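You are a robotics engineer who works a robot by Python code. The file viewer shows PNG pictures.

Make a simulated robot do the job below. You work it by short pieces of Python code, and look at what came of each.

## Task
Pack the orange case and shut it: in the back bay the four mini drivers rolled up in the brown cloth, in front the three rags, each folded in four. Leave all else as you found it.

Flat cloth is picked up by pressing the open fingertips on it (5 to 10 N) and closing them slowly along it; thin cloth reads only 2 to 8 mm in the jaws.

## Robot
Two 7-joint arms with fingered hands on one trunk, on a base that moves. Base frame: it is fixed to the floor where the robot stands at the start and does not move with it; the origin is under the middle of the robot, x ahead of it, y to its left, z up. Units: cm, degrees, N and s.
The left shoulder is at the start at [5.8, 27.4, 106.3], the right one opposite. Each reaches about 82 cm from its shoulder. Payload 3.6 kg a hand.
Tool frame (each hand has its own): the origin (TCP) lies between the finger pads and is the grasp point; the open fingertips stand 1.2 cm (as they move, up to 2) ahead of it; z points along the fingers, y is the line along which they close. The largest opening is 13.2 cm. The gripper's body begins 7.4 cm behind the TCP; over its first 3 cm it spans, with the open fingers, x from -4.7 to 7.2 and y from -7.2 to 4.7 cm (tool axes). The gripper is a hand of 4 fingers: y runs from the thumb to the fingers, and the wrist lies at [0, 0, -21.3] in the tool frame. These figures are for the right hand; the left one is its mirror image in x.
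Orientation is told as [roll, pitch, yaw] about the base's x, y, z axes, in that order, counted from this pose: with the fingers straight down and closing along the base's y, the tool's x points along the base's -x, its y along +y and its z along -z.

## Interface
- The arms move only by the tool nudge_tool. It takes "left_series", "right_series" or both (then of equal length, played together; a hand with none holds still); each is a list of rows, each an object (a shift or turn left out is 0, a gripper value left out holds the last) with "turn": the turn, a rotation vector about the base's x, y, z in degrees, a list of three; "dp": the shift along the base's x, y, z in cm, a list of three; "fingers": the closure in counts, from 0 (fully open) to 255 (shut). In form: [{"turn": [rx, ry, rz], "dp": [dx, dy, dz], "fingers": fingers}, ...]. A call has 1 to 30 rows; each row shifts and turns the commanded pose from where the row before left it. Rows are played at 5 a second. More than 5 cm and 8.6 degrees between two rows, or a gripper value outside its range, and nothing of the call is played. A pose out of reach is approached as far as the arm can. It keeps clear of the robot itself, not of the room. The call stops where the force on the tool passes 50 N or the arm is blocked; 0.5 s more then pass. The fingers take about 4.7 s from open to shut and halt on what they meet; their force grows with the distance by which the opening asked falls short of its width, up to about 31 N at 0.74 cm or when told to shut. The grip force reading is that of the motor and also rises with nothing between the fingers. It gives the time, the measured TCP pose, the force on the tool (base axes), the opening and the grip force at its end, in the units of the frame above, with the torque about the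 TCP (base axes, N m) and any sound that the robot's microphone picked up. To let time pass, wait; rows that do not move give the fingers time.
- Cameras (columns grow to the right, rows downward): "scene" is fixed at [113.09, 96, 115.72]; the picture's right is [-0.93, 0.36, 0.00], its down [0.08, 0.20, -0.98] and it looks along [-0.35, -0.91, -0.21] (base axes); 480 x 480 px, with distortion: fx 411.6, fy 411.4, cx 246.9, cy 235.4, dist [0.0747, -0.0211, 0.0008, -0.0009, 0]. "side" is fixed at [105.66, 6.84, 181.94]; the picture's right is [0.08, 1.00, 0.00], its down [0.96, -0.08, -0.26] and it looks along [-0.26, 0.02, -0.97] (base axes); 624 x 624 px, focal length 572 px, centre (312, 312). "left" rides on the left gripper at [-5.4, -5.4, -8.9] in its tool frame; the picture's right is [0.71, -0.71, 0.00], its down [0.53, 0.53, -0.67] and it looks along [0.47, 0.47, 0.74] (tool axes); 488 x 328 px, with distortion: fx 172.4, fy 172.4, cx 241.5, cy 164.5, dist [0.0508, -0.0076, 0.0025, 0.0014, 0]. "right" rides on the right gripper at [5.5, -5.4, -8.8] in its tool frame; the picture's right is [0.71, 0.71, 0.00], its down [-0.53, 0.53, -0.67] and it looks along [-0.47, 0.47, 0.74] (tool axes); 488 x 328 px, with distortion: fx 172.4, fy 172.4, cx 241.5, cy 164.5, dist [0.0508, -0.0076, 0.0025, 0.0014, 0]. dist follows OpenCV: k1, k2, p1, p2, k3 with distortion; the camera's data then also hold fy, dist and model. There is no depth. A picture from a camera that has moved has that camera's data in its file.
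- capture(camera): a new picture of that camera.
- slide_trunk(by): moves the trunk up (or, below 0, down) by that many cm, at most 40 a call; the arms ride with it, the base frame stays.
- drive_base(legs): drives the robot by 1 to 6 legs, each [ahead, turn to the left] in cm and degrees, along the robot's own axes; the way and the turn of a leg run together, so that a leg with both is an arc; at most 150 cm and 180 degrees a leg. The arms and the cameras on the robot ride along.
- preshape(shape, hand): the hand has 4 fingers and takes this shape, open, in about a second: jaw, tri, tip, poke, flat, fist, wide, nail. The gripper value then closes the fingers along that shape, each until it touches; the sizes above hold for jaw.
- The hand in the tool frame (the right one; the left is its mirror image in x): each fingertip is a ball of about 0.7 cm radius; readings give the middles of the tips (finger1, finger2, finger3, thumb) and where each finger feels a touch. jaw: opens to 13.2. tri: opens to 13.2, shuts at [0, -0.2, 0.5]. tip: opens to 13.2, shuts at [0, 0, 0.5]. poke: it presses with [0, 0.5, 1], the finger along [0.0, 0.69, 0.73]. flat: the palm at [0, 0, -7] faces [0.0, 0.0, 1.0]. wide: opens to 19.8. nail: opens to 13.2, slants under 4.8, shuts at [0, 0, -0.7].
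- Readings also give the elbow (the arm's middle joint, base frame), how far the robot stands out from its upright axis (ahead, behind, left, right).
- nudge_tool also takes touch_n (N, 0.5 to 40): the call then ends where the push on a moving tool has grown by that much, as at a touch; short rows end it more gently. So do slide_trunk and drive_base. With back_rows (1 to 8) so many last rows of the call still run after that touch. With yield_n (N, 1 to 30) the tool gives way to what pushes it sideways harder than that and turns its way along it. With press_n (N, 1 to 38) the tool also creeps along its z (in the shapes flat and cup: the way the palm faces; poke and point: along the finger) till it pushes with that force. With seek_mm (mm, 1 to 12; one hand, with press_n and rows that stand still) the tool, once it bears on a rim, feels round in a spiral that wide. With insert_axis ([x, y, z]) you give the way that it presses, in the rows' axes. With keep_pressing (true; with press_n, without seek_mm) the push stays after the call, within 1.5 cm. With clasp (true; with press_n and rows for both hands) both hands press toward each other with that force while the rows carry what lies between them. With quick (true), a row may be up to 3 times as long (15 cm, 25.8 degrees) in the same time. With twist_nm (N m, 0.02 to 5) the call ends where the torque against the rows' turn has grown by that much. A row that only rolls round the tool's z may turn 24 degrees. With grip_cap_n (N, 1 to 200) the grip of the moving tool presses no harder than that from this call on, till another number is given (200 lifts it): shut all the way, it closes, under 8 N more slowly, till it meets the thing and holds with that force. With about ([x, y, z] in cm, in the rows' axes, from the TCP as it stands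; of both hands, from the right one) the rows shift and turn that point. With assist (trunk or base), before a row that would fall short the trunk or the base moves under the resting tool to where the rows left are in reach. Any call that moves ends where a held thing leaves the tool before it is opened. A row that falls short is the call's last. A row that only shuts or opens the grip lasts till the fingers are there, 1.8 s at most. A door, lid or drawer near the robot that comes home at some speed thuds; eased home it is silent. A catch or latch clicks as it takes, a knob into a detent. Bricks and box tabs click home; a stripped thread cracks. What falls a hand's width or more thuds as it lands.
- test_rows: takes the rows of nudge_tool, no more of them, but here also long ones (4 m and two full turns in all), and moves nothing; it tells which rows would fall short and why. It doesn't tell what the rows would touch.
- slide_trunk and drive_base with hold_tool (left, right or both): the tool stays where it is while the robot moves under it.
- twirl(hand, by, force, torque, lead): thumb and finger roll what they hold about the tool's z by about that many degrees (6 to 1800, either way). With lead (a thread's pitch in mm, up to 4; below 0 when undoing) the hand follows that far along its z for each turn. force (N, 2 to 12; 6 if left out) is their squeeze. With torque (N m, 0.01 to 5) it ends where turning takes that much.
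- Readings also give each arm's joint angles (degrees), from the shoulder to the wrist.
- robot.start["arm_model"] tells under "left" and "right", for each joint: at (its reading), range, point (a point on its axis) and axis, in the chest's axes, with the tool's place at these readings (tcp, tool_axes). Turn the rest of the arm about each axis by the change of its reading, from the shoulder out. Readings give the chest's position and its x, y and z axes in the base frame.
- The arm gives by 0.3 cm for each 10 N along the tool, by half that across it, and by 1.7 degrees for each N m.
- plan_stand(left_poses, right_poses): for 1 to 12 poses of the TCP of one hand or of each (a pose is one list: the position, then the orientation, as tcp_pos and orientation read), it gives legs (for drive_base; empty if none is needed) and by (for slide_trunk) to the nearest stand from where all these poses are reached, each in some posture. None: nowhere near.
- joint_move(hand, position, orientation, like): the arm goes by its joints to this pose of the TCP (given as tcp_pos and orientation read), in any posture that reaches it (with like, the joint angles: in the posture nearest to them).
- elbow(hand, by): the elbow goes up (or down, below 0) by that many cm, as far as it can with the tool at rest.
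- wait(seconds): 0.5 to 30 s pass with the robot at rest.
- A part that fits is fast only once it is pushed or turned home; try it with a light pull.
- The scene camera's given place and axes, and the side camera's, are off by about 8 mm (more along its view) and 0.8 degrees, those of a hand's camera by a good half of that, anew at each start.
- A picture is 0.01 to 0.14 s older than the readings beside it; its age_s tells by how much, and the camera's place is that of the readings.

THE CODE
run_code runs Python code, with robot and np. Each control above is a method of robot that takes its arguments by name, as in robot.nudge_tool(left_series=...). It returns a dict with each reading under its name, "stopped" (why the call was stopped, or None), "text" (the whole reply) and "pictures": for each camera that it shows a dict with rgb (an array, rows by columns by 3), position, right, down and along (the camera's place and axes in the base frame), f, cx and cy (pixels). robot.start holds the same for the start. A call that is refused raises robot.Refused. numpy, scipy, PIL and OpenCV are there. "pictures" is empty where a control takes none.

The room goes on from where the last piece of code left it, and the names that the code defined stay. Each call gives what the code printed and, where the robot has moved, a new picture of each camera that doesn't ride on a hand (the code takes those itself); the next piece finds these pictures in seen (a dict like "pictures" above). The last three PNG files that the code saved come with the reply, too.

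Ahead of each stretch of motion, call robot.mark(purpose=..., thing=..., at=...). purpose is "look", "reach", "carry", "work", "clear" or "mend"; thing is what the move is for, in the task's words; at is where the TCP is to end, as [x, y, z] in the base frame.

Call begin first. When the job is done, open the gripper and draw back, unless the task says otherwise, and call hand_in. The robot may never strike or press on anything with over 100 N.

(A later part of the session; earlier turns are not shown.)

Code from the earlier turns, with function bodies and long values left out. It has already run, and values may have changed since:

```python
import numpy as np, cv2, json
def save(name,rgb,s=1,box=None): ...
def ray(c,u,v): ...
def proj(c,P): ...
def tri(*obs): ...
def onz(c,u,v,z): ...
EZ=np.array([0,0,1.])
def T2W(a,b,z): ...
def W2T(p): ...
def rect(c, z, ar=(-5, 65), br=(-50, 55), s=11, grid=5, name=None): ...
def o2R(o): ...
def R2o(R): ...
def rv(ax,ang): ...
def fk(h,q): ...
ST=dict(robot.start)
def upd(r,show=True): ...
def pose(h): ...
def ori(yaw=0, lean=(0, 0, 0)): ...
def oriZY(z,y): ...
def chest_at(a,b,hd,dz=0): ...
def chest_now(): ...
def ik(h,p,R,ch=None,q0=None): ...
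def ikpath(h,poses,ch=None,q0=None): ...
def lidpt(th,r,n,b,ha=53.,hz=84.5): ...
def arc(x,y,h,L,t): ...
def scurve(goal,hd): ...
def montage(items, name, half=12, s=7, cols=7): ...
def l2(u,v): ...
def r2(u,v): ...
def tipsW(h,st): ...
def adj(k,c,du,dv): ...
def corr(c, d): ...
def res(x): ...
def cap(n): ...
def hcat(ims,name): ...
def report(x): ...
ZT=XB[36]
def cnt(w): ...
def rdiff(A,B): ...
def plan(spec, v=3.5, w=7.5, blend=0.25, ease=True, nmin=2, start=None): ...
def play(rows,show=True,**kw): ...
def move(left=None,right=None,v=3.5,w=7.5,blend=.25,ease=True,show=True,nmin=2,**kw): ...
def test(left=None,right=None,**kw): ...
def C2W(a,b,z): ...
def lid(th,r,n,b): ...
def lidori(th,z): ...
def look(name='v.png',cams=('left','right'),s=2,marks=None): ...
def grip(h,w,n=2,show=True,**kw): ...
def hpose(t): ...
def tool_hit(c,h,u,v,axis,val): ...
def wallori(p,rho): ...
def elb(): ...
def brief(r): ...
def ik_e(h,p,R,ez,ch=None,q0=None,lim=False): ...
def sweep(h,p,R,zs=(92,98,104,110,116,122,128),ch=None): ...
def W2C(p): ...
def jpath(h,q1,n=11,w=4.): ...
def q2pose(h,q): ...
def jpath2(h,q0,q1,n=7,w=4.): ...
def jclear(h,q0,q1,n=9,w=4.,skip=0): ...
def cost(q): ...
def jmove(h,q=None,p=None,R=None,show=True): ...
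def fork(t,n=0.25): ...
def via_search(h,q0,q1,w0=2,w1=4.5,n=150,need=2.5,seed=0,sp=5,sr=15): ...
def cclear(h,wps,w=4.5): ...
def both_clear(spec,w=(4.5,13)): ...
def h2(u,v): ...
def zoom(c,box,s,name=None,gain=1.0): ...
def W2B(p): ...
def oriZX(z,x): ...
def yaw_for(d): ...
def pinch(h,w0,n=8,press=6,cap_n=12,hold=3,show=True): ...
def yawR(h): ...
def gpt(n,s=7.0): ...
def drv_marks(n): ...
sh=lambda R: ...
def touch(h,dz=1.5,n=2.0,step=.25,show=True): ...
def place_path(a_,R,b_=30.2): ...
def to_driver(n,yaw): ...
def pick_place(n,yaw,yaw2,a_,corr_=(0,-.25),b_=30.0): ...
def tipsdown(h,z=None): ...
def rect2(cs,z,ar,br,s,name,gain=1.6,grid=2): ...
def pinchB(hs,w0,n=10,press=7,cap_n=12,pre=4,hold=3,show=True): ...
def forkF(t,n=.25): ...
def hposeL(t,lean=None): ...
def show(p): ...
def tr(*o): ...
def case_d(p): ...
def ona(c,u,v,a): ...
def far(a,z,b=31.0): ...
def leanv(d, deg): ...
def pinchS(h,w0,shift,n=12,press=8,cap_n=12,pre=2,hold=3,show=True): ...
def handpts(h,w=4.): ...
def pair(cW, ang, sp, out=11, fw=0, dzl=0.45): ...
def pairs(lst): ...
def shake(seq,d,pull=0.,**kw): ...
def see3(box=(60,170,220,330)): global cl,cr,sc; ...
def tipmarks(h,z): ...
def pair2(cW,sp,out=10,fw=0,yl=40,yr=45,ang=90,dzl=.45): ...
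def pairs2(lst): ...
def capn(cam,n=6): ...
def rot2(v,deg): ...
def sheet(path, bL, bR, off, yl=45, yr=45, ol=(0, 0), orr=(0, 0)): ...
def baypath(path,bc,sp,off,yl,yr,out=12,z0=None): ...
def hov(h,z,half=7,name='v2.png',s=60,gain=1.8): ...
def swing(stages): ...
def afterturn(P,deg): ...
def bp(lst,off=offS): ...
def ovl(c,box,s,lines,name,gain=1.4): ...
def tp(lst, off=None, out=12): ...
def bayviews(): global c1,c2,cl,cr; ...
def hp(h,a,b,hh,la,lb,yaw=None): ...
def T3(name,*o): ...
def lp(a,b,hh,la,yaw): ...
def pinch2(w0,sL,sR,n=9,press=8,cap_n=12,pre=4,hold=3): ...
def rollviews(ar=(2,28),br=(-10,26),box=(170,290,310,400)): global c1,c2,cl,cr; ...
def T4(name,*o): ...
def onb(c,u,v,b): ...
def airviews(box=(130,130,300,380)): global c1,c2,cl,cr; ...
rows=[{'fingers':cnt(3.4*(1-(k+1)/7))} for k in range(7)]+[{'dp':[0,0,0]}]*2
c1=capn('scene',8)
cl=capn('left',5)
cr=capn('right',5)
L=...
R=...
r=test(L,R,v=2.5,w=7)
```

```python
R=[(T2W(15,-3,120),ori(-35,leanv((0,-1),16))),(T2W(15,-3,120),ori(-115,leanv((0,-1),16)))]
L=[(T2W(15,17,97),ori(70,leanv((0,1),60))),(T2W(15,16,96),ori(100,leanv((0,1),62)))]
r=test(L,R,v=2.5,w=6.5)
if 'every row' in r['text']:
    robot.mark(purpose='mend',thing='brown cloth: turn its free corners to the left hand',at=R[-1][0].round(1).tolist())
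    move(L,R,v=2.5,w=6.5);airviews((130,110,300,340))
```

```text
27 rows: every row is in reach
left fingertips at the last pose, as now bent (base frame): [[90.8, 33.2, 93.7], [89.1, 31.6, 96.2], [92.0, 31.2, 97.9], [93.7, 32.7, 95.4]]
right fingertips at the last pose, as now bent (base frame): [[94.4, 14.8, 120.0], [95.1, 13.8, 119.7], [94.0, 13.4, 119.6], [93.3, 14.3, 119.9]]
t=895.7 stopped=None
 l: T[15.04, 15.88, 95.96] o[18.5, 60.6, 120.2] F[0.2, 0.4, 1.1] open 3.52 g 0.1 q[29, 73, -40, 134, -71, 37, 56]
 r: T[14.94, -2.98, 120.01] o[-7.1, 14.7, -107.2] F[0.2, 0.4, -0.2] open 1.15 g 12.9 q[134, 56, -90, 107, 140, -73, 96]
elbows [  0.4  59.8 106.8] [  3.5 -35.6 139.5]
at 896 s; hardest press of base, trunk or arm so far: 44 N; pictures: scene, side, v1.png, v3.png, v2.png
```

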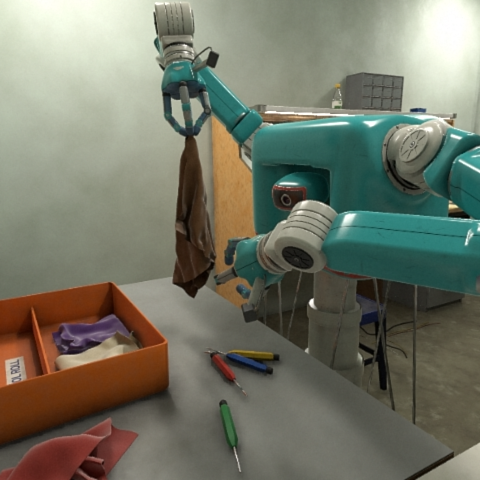

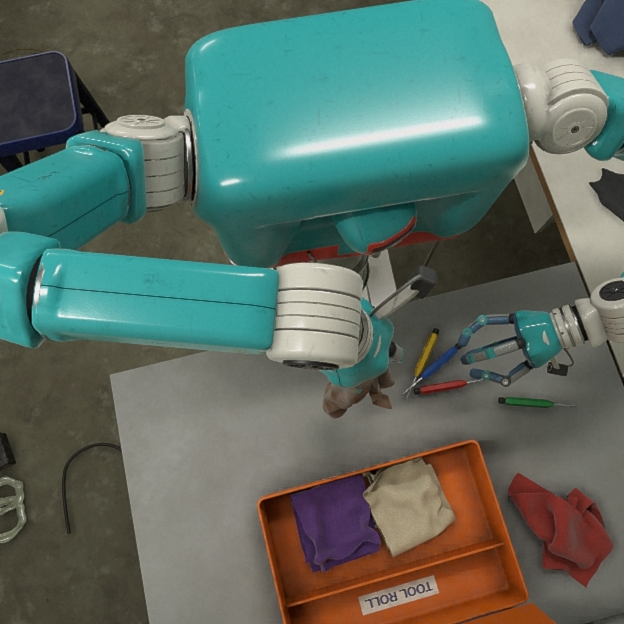

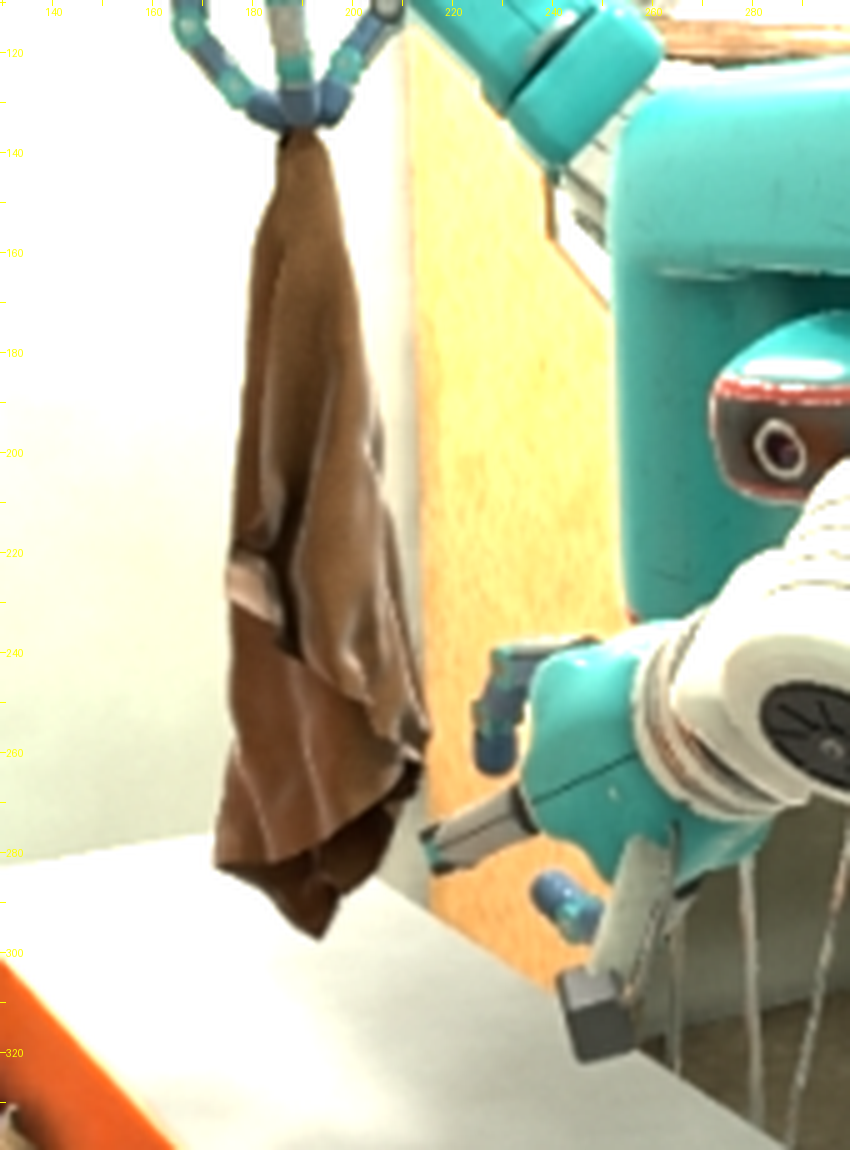

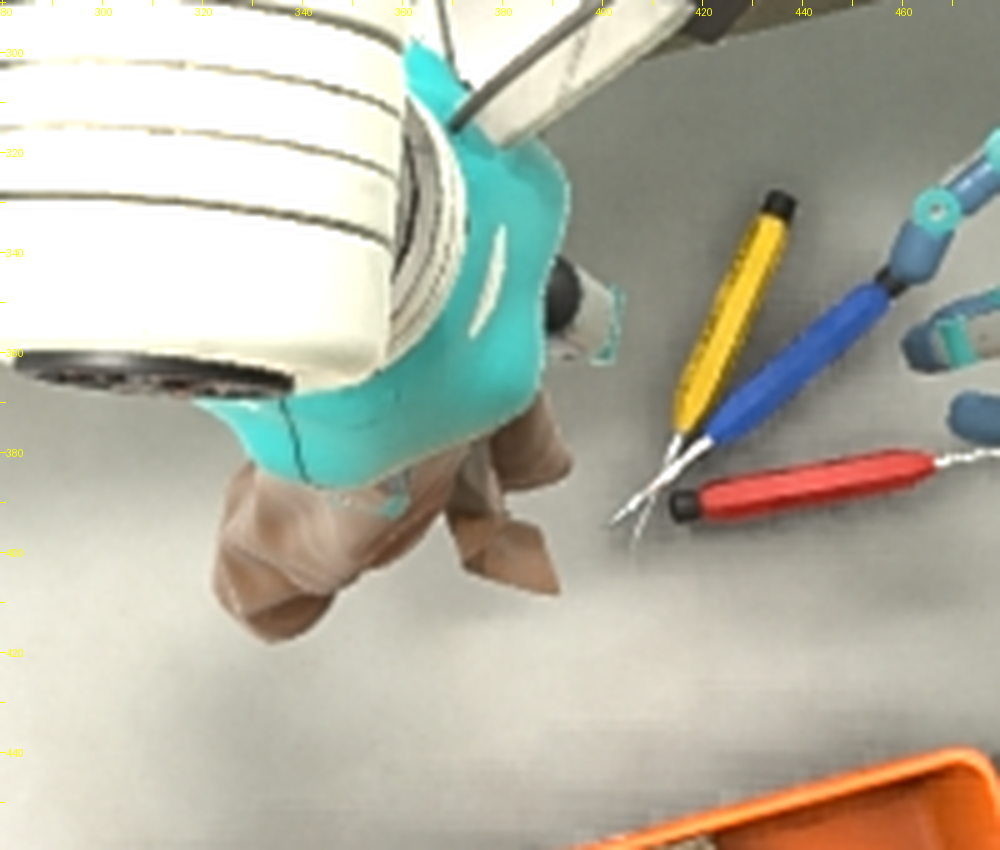

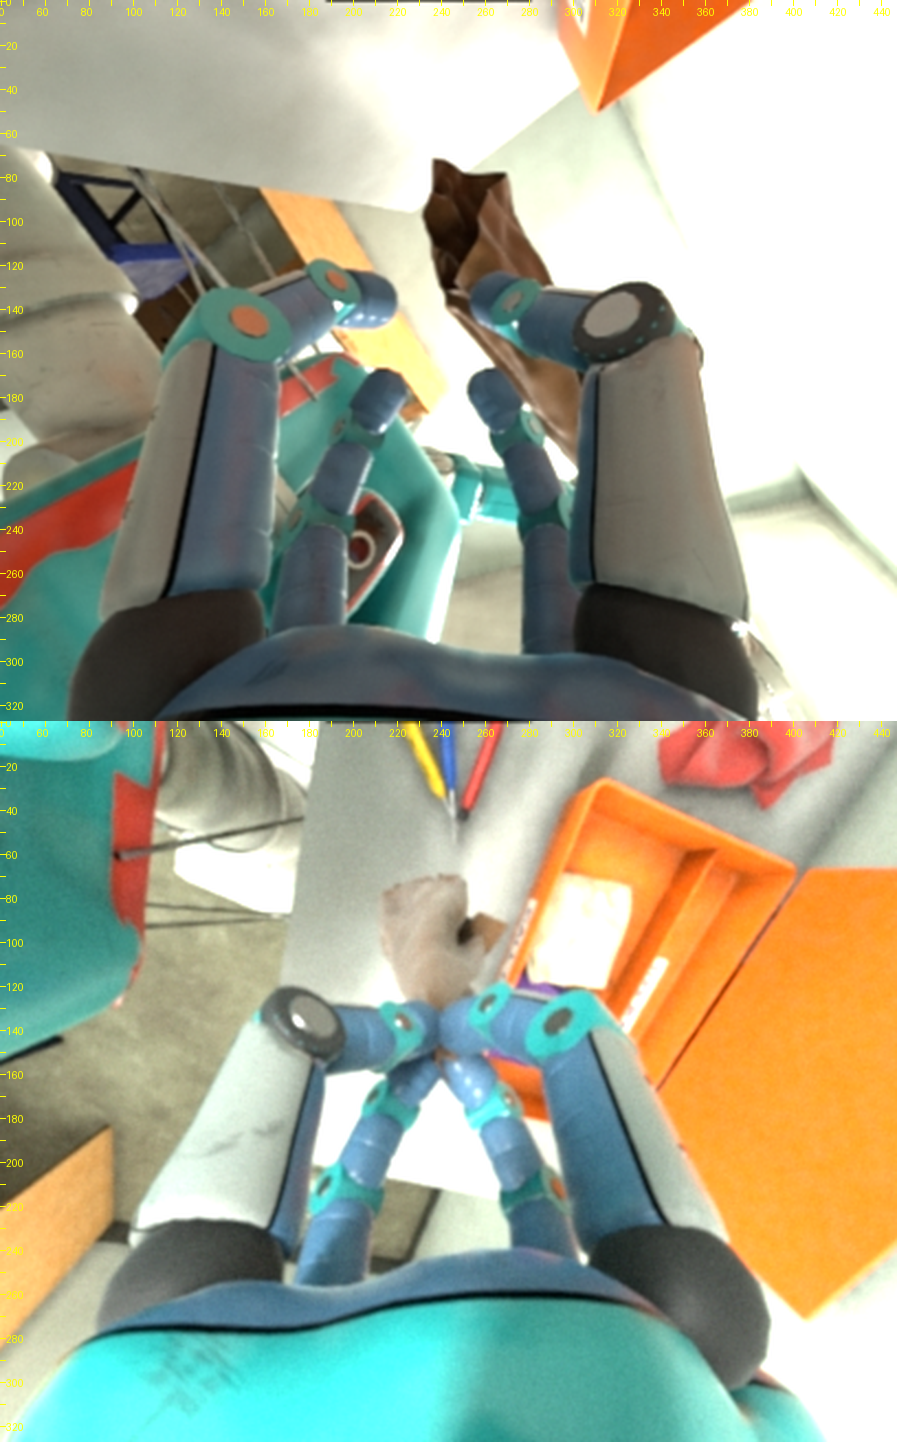

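```python
c1=capn('scene',14);cl=capn('left',8);cr=capn('right',8);c2=capn('side',8)
G=pose('right')[0]
p1=T4('tab',(c1,174,228),(c2,391,408),(cr,268,93));print(np.linalg.norm(p1-G),proj(cl,p1))
p2=T4('bottom',(c1,193,297),(cl,237,72));print(np.linalg.norm(p2-G))
zoom(c1,(160,190,230,305),10,'v1.png',2.8);zoom(cl,(215,60,320,200),8,'v2.png',3.0);zoom(cr,(200,55,290,135),11,'v3.png',1.6)
```

```text
tab [20.   1.1 23.6] [0.18, 0.04, 0.17]
19.610805672558485 [[319.33938706 148.54324476]]
bottom [14.5 -4.5  7.2] [0.13, 0.13]
35.00504456467644
at 896 s; hardest press of base, trunk or arm so far: 44 N; pictures: v1.png, v2.png, v3.png
```

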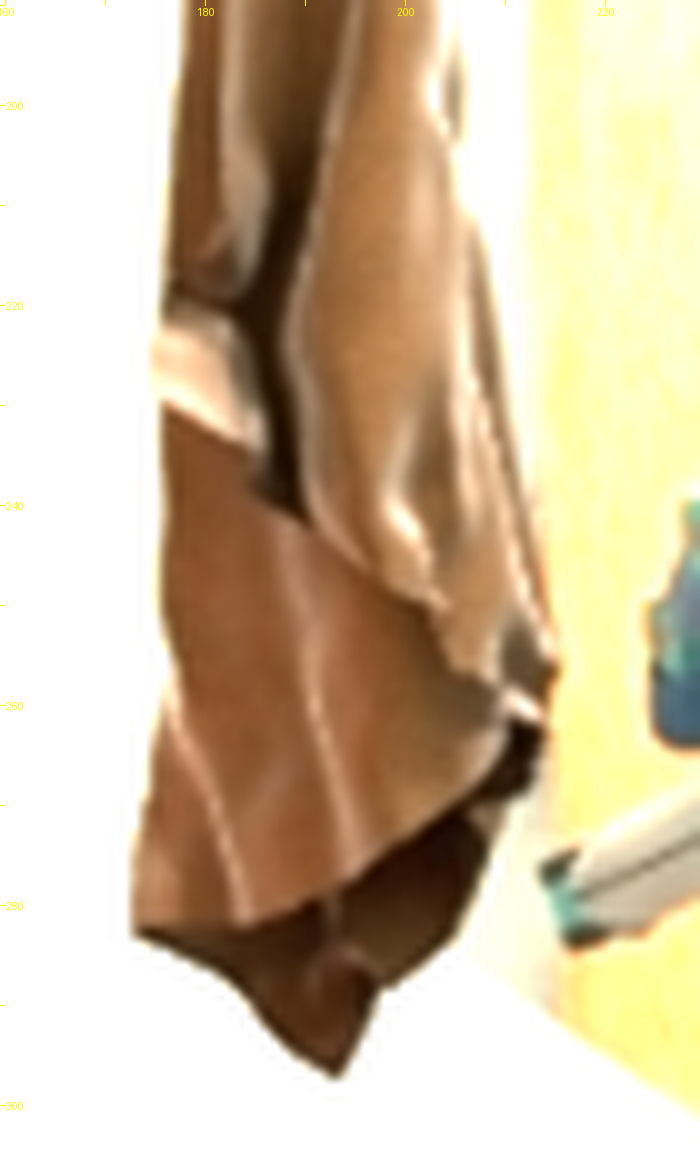

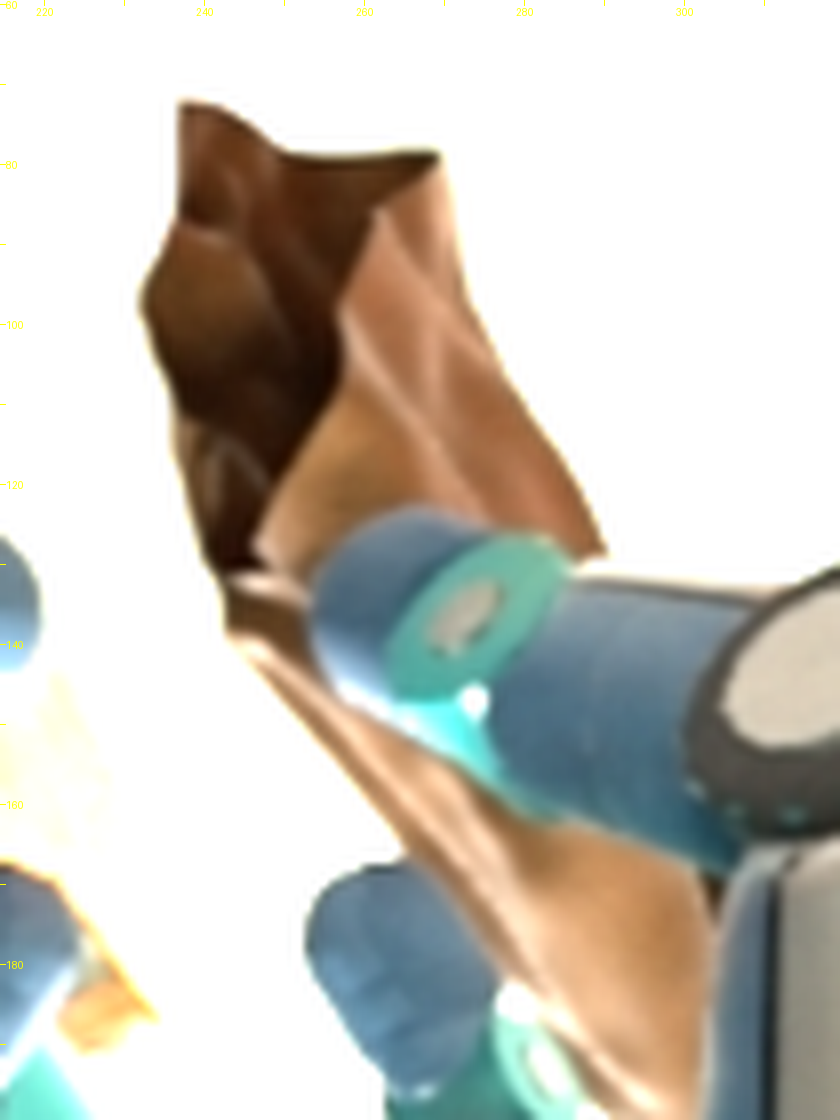

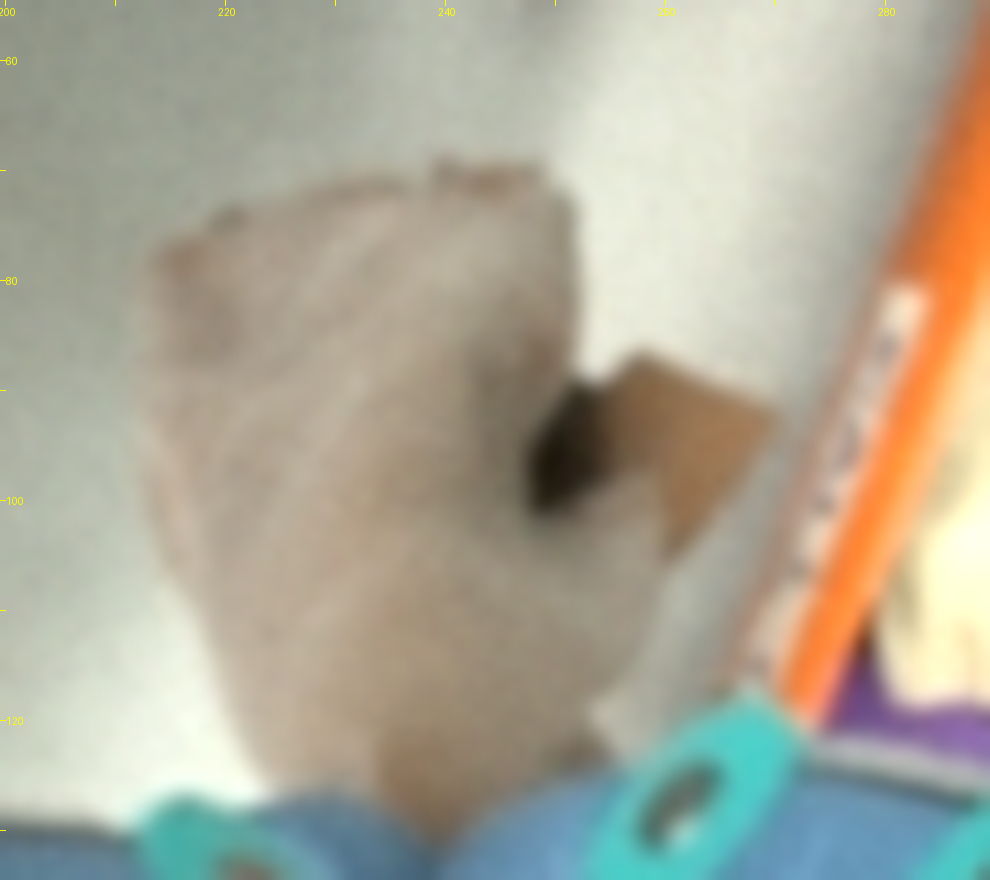

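```python
e1=T4('e1',(c2,388,396),(cr,258,86.5),(c1,185,234));e2=T4('e2',(c2,373,403),(cr,260.5,105))
az=np.radians(72);dv=(np.cos(az),np.sin(az))
Rl=ori(135-18,leanv(dv,72))
L=[(T2W(21,6.5,ZT+24.6),Rl,3.4)]
r=test(L,None,v=2.5);both_clear({'left':L},(3.4,1.2))
if 'every row' in r['text']:
    robot.mark(purpose='reach',thing='brown cloth: second corner',at=T2W(19,0,ZT+24).round(1).tolist())
    move(L,None,v=2.5)
    c1=capn('scene',8);cl=capn('left',6);cr=capn('right',5);c2=capn('side',5)
    zoom(c1,(140,180,240,300),8,'v1.png',2.4);zoom(cl,(160,40,320,220),5,'v2.png',2.2);zoom(cr,(200,30,320,135),8,'v3.png',1.6)
    print(proj(cl,[p1,e1,e2]))
```

```text
e1 [18.2  1.4 22.4] [0.12, 0.12, 0.03]
e2 [19.  -1.1 24.7] [0.32, 0.32]
8 rows: every row is in reach
left fingertips at the last pose, as now bent (base frame): [[97.0, 24.6, 100.7], [96.9, 23.6, 104.0], [100.2, 23.0, 104.0], [100.4, 24.1, 100.8]]
min hands, caseL, caseR, tableL, tableR [16.3  9.7 34.2 14.7 40.6]
t=898.3 stopped=None
 l: T[20.98, 6.63, 102.51] o[65.1, 42.2, 153.4] F[0.4, 0.4, 1.2] open 3.52 g 0.2 q[52, 50, -46, 108, -51, 54, 75]
 r: T[14.96, -2.93, 119.99] o[-7.0, 14.7, -107.1] F[0.0, 0.4, -0.2] open 1.13 g 13.2 q[134, 56, -90, 107, 140, -73, 96]
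elbows [ 11.7  49.8 104.5] [  3.5 -35.5 139.5]
[[249.09516828 130.2346048 ]
 [229.2916977  115.94506229]
 [245.30220607 135.55259554]]
at 898 s; hardest press of base, trunk or arm so far: 44 N; pictures: scene, side, v1.png, v2.png, v3.png
```

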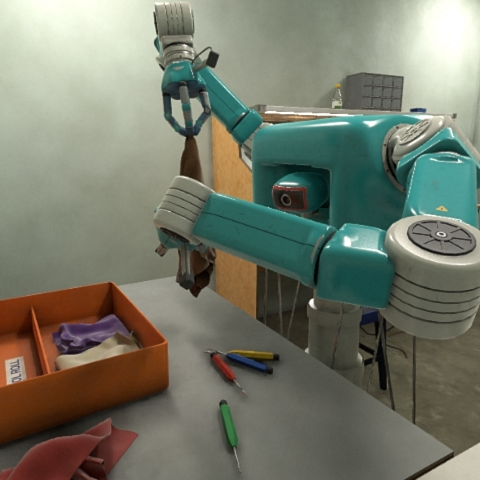

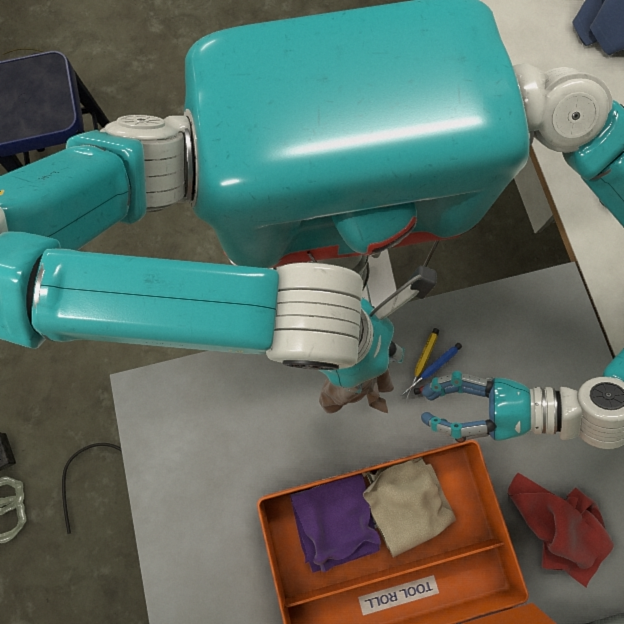

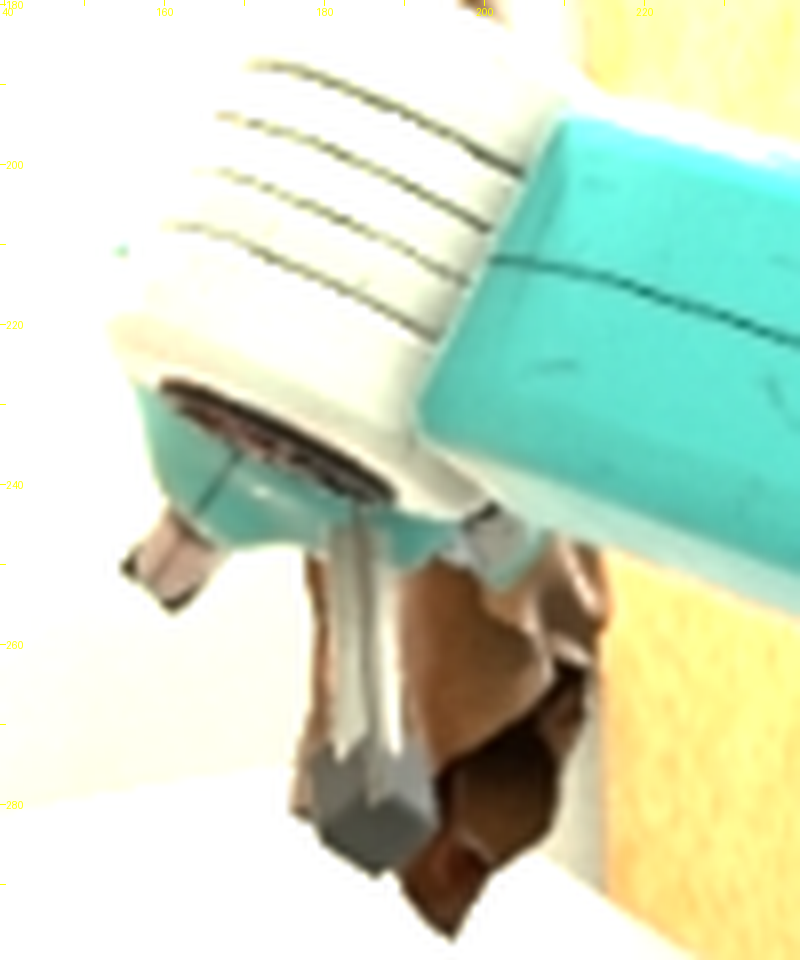

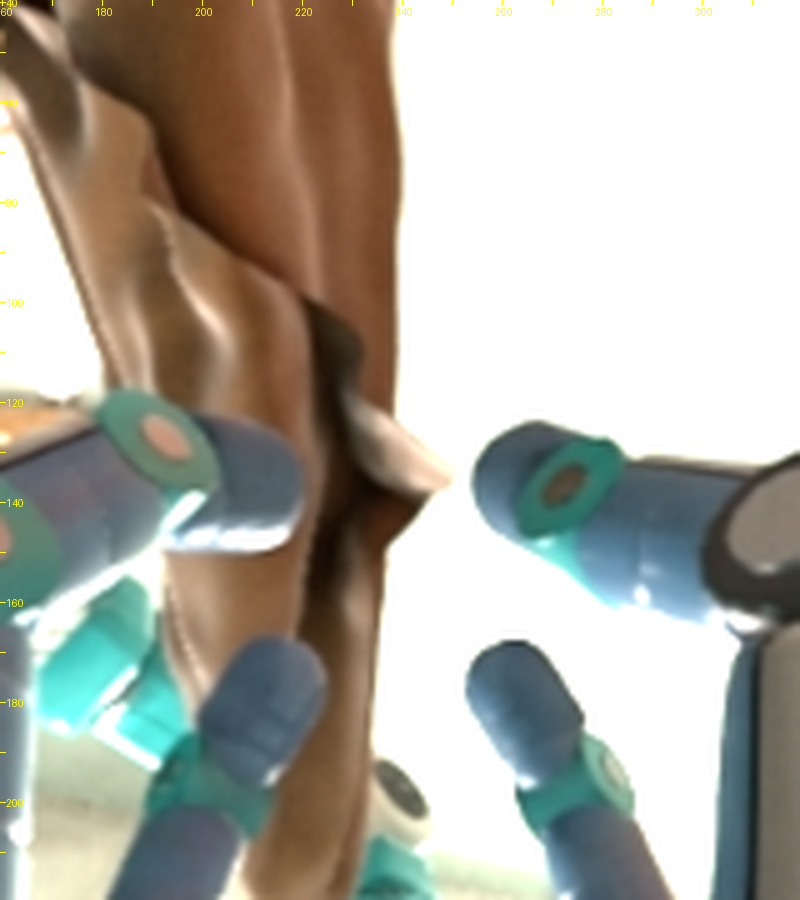

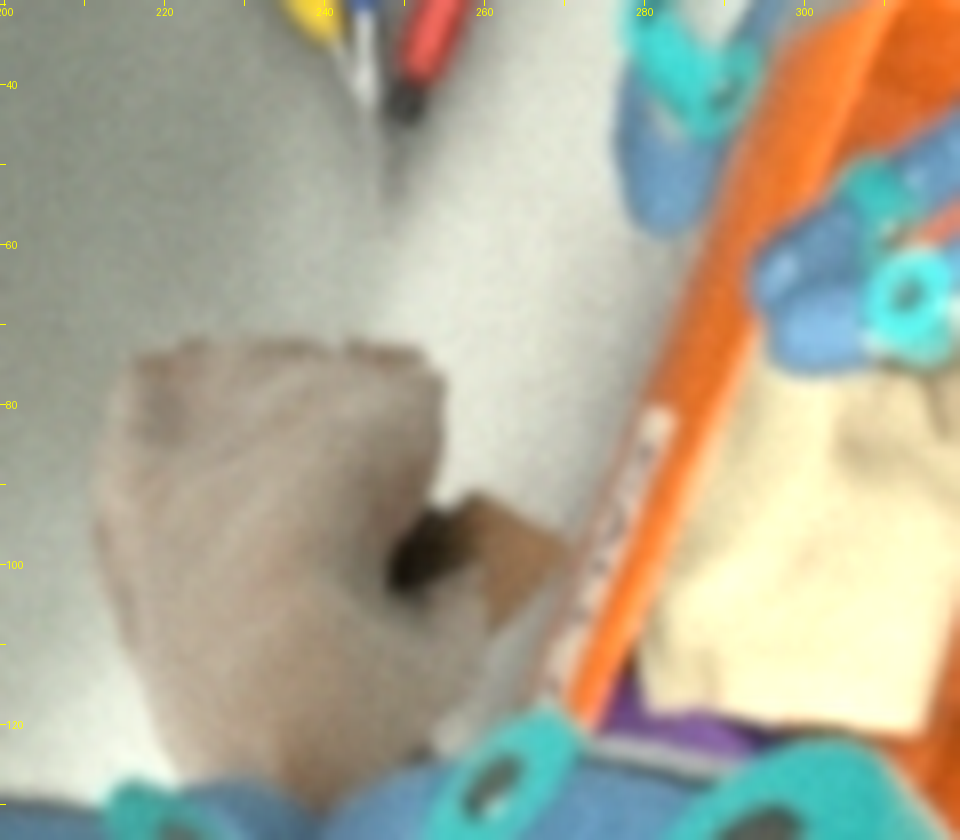

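```python
p1=T4('tab',(cl,249.5,136),(cr,271,99),(c2,387,412))
e1=T4('e1',(cl,229.5,121),(cr,259,91));e2=T4('e2',(cl,243,141),(cr,261.5,109))
u=(e1-p1)/np.linalg.norm(e1-p1)+(e2-p1)/np.linalg.norm(e2-p1);u/=np.linalg.norm(u);m=p1+u*1.7
print(W2T(m)-[0,0,ZT])
zt=Rl[:,2];tg=m+zt*0.3+EZ*0.15
move([(tg-zt*3,Rl),(tg,Rl)],None,v=1.6)
cl=capn('left',6);cr=capn('right',5);c2=capn('side',6)
zoom(c2,(340,360,440,440),9,'v1.png',1.8);zoom(cl,(160,60,320,220),6,'v2.png',2.2);zoom(cr,(210,50,320,135),9,'v3.png',1.6)
```

```text
tab [20.3  0.4 24.3] [0.37, 0.23, 0.24]
e1 [18.3  1.1 22.9] [0.24, 0.24]
e2 [19.  -1.2 25.5] [0.33, 0.33]
[18.65722538 -0.0989528  24.23710858]
t=900.1 stopped=None
 l: T[18.55, -0.47, 102.13] o[65.7, 42.2, 154.3] F[0.6, 0.3, 1.3] open 3.52 g 0.0 q[57, 43, -53, 110, -59, 44, 83]
 r: T[14.97, -2.95, 119.99] o[-7.0, 14.7, -107.1] F[0.0, 0.3, -0.2] open 1.13 g 13.0 q[134, 56, -90, 107, 140, -73, 96]
elbows [ 14.4  45.5 104.4] [  3.5 -35.5 139.5]
at 901 s; hardest press of base, trunk or arm so far: 44 N; pictures: scene, side, v1.png, v2.png, v3.png
```

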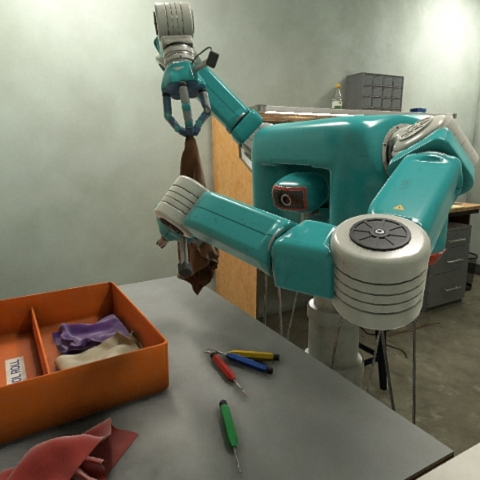

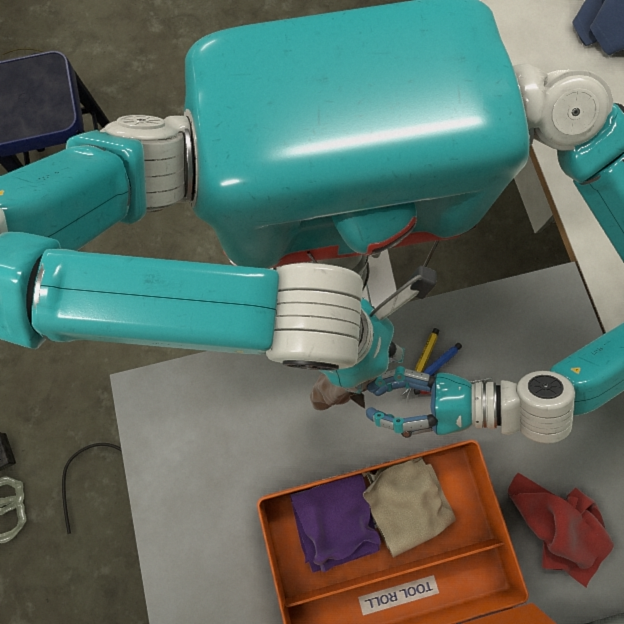

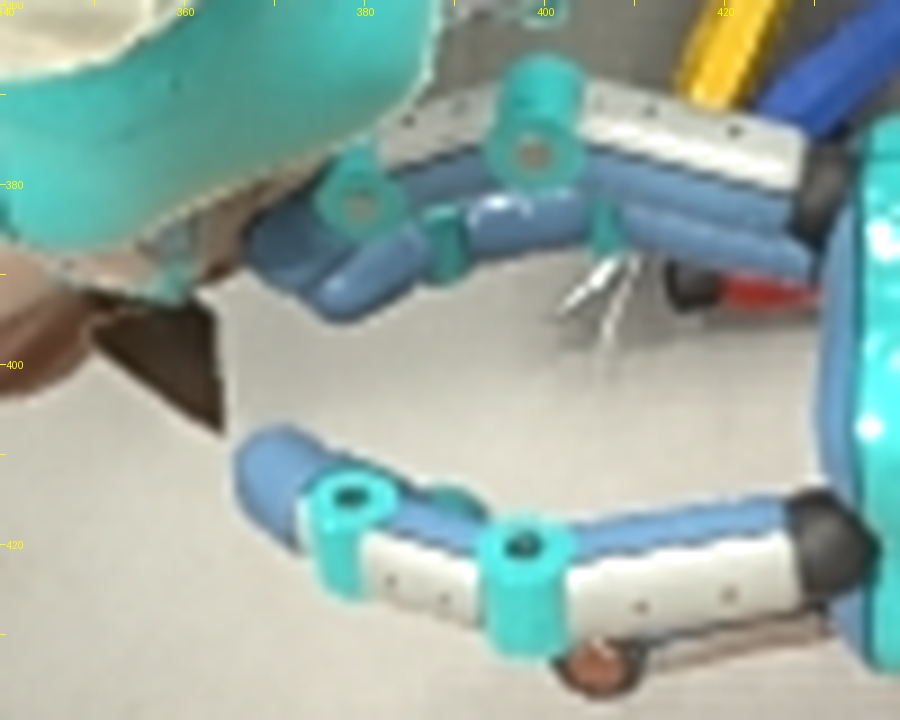

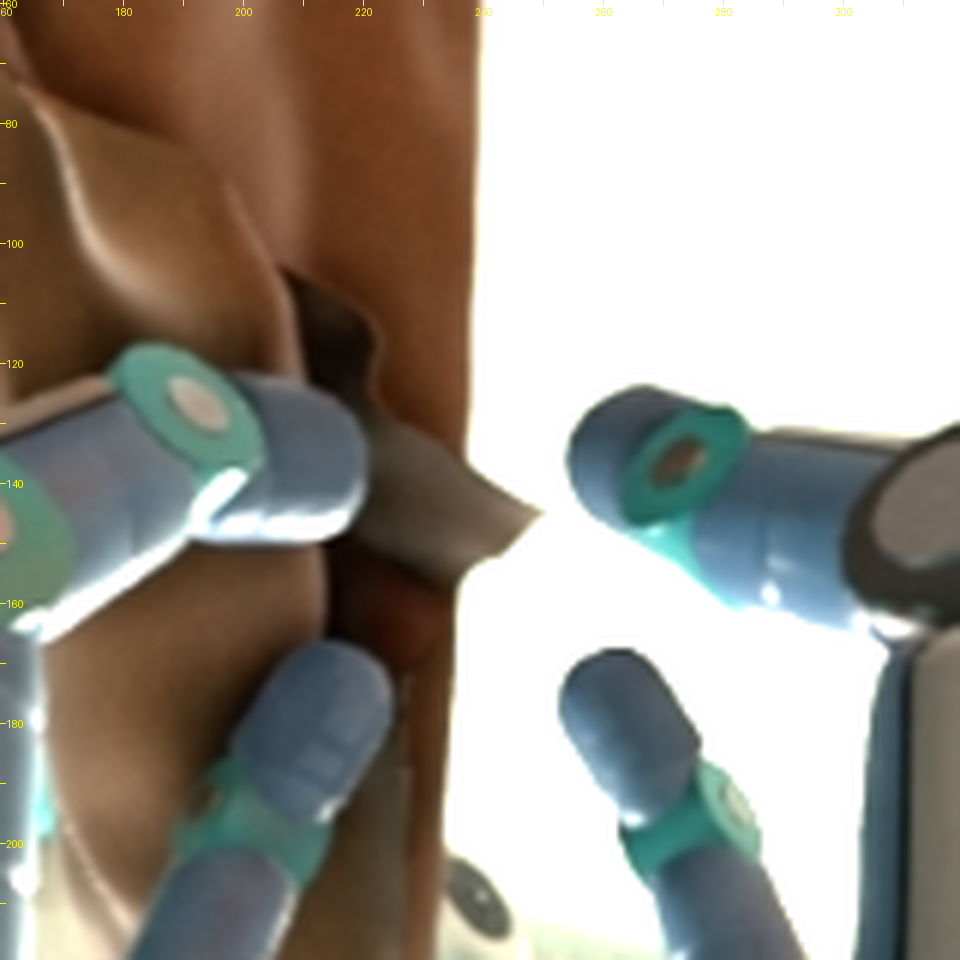

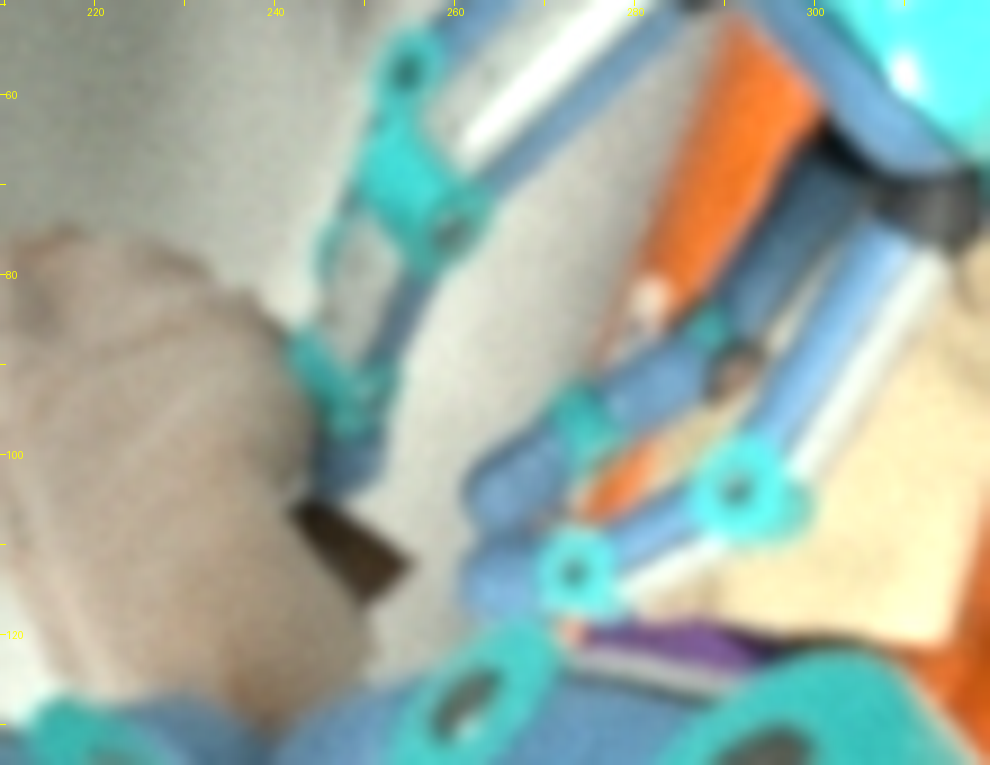

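```python
azd=40;az=np.radians(azd);dv=(np.cos(az),np.sin(az))
Rl=ori(45+azd,leanv(dv,70))
zt=Rl[:,2]
L=[(T2W(20.2,2.2,ZT+25),ori(45+60,leanv((.5,.866),72)),2.7),(m-zt*4.0,Rl,2.7)]
r=test(L+[(m+zt*.5,Rl)],None,v=2.0);both_clear({'left':L},(3.4,1.2))
if 'every row' in r['text']:
    move(L,None,v=2.0);upd(robot.wait(seconds=.8),False)
    cl=capn('left',6);cr=capn('right',5);c2=capn('side',6)
    zoom(c2,(340,360,440,440),9,'v1.png',1.8);zoom(cl,(160,60,320,220),6,'v2.png',2.2);zoom(cr,(210,50,320,135),9,'v3.png',1.6)
```

```text
9 rows: every row is in reach
left fingertips at the last pose, as now bent (base frame): [[95.9, 18.2, 100.2], [95.2, 17.4, 103.4], [97.7, 15.1, 103.4], [98.5, 16.0, 100.2]]
min hands, caseL, caseR, tableL, tableR [13.   9.6 34.2 17.4 40.6]
t=902.5 stopped=None
 l: T[21.57, 2.34, 103.46] o[63.0, 41.9, 120.3] F[0.5, 0.3, 1.2] open 2.69 g 0.1 q[68, 29, -51, 74, -42, 89, 56]
 r: T[14.97, -2.94, 119.99] o[-7.0, 14.7, -107.1] F[0.0, 0.4, -0.2] open 1.13 g 13.1 q[134, 56, -90, 107, 140, -73, 96]
elbows [ 18.2  37.  106.9] [  3.5 -35.5 139.5]
at 905 s; hardest press of base, trunk or arm so far: 44 N; pictures: scene, side, v1.png, v2.png, v3.png
```

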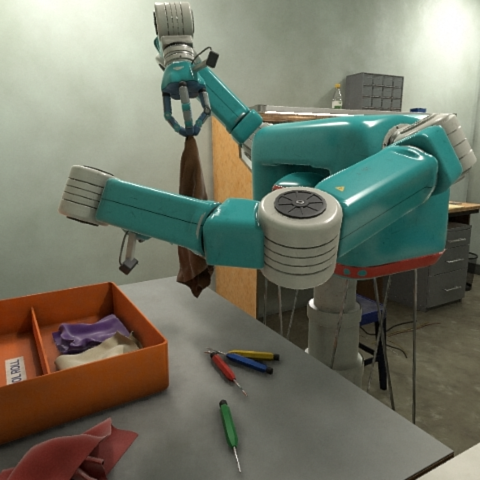

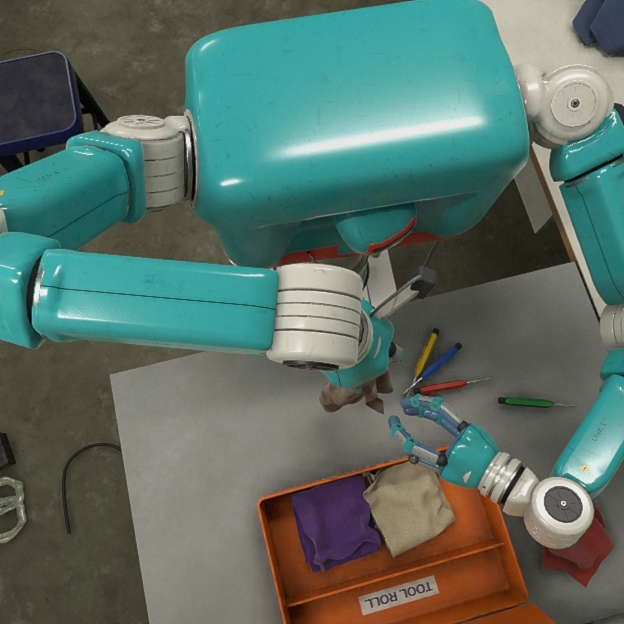

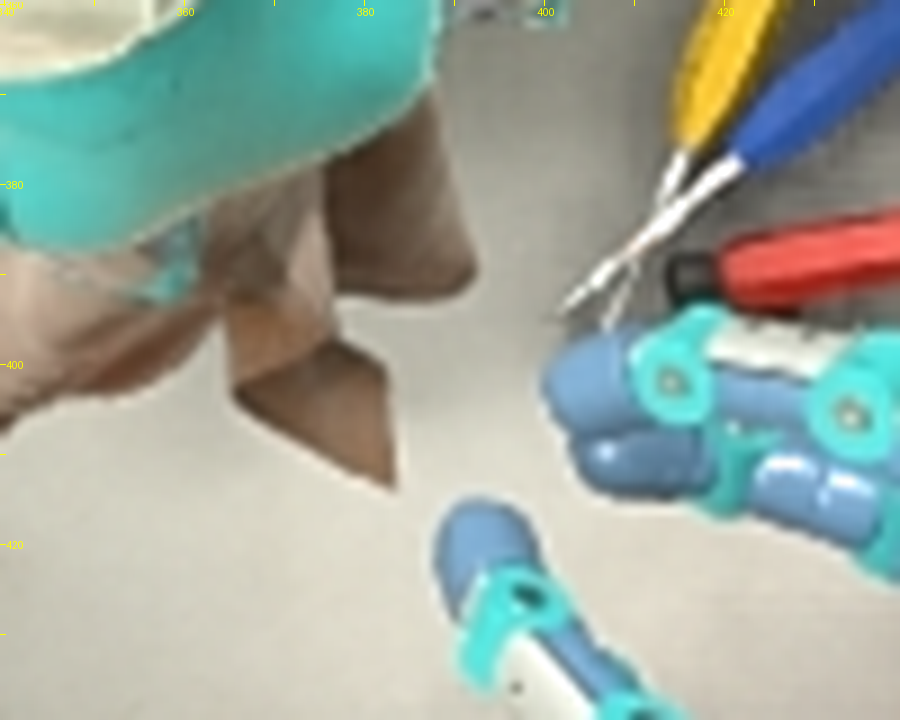

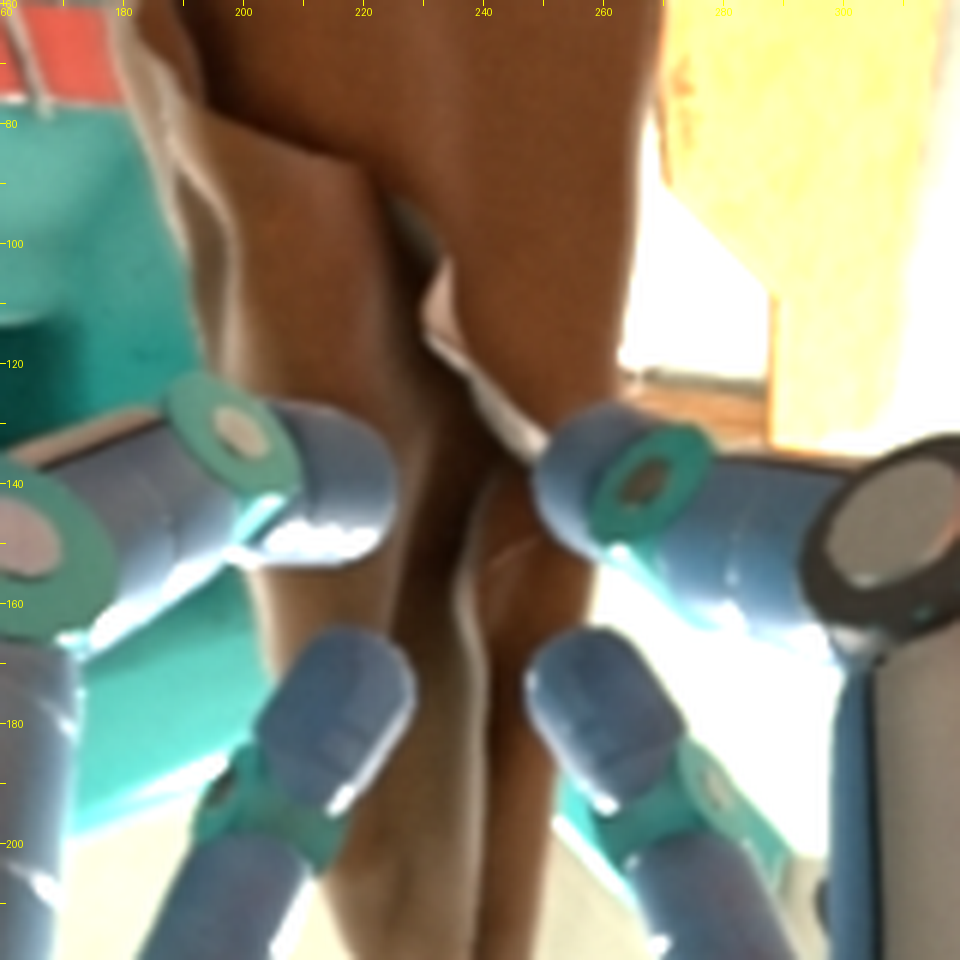

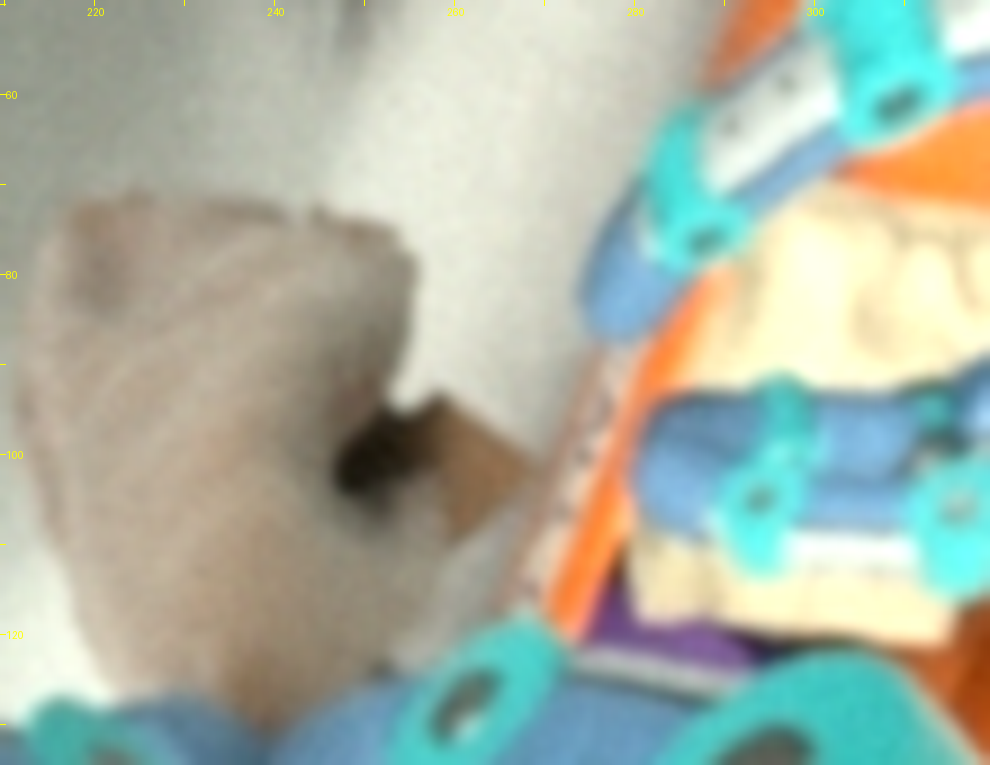

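```python
p1=T4('tab',(cr,269.5,102),(c2,383.5,414))
e1=T4('e1',(cl,230.5,116),(cr,258.5,93),(c2,382.5,401));e2=T4('e2',(c2,365,403),(cr,260,110))
print(proj(cl,[p1,e1,e2]))
u=(e1-p1)/np.linalg.norm(e1-p1)+(e2-p1)/np.linalg.norm(e2-p1);u/=np.linalg.norm(u);m=p1+u*1.8
print(W2T(m)-[0,0,ZT])
Rl=ori(azd,leanv(dv,72));zt=Rl[:,2];tg=m+EZ*.1
L=[(tg-zt*3.3,Rl,3.0),(tg,Rl)]
r=test(L,None,v=1.4,w=8)
if 'every row' in r['text']:
    move(L,None,v=1.4,w=8)
    cl=capn('left',6);cr=capn('right',5);c2=capn('side',6)
    zoom(c2,(340,360,440,440),9,'v1.png',1.8);zoom(cl,(160,60,320,220),6,'v2.png',2.2);zoom(cr,(210,50,320,135),9,'v3.png',1.6)
```

```text
tab [20.6 -0.1 23.7] [0.12, 0.12]
e1 [18.6  0.5 22.9] [0.18, 0.12, 0.29]
e2 [18.9 -2.  25.3] [0.59, 0.59]
[[255.85159641 127.86352642]
 [232.67856578 115.28538491]
 [257.37893576 140.76781747]]
[18.84735471 -0.49629494 23.9050313 ]
10 rows: every row is in reach
left fingertips at the last pose, as now bent (base frame): [[97.8, 17.1, 99.9], [95.9, 17.9, 101.8], [97.0, 16.2, 103.7], [98.9, 15.3, 101.8]]
t=907.2 stopped=None
 l: T[18.82, -0.44, 101.91] o[0.1, 71.8, 49.3] F[0.9, 0.1, 1.0] open 3.01 g 0.1 q[62, 23, -44, 79, -51, 88, 17]
 r: T[14.98, -2.95, 119.99] o[-7.0, 14.7, -107.1] F[-0.1, 0.5, -0.2] open 1.13 g 12.8 q[134, 56, -90, 107, 140, -73, 96]
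elbows [ 16.8  35.1 102.8] [  3.5 -35.5 139.4]
at 908 s; hardest press of base, trunk or arm so far: 44 N; pictures: scene, side, v1.png, v2.png, v3.png
```

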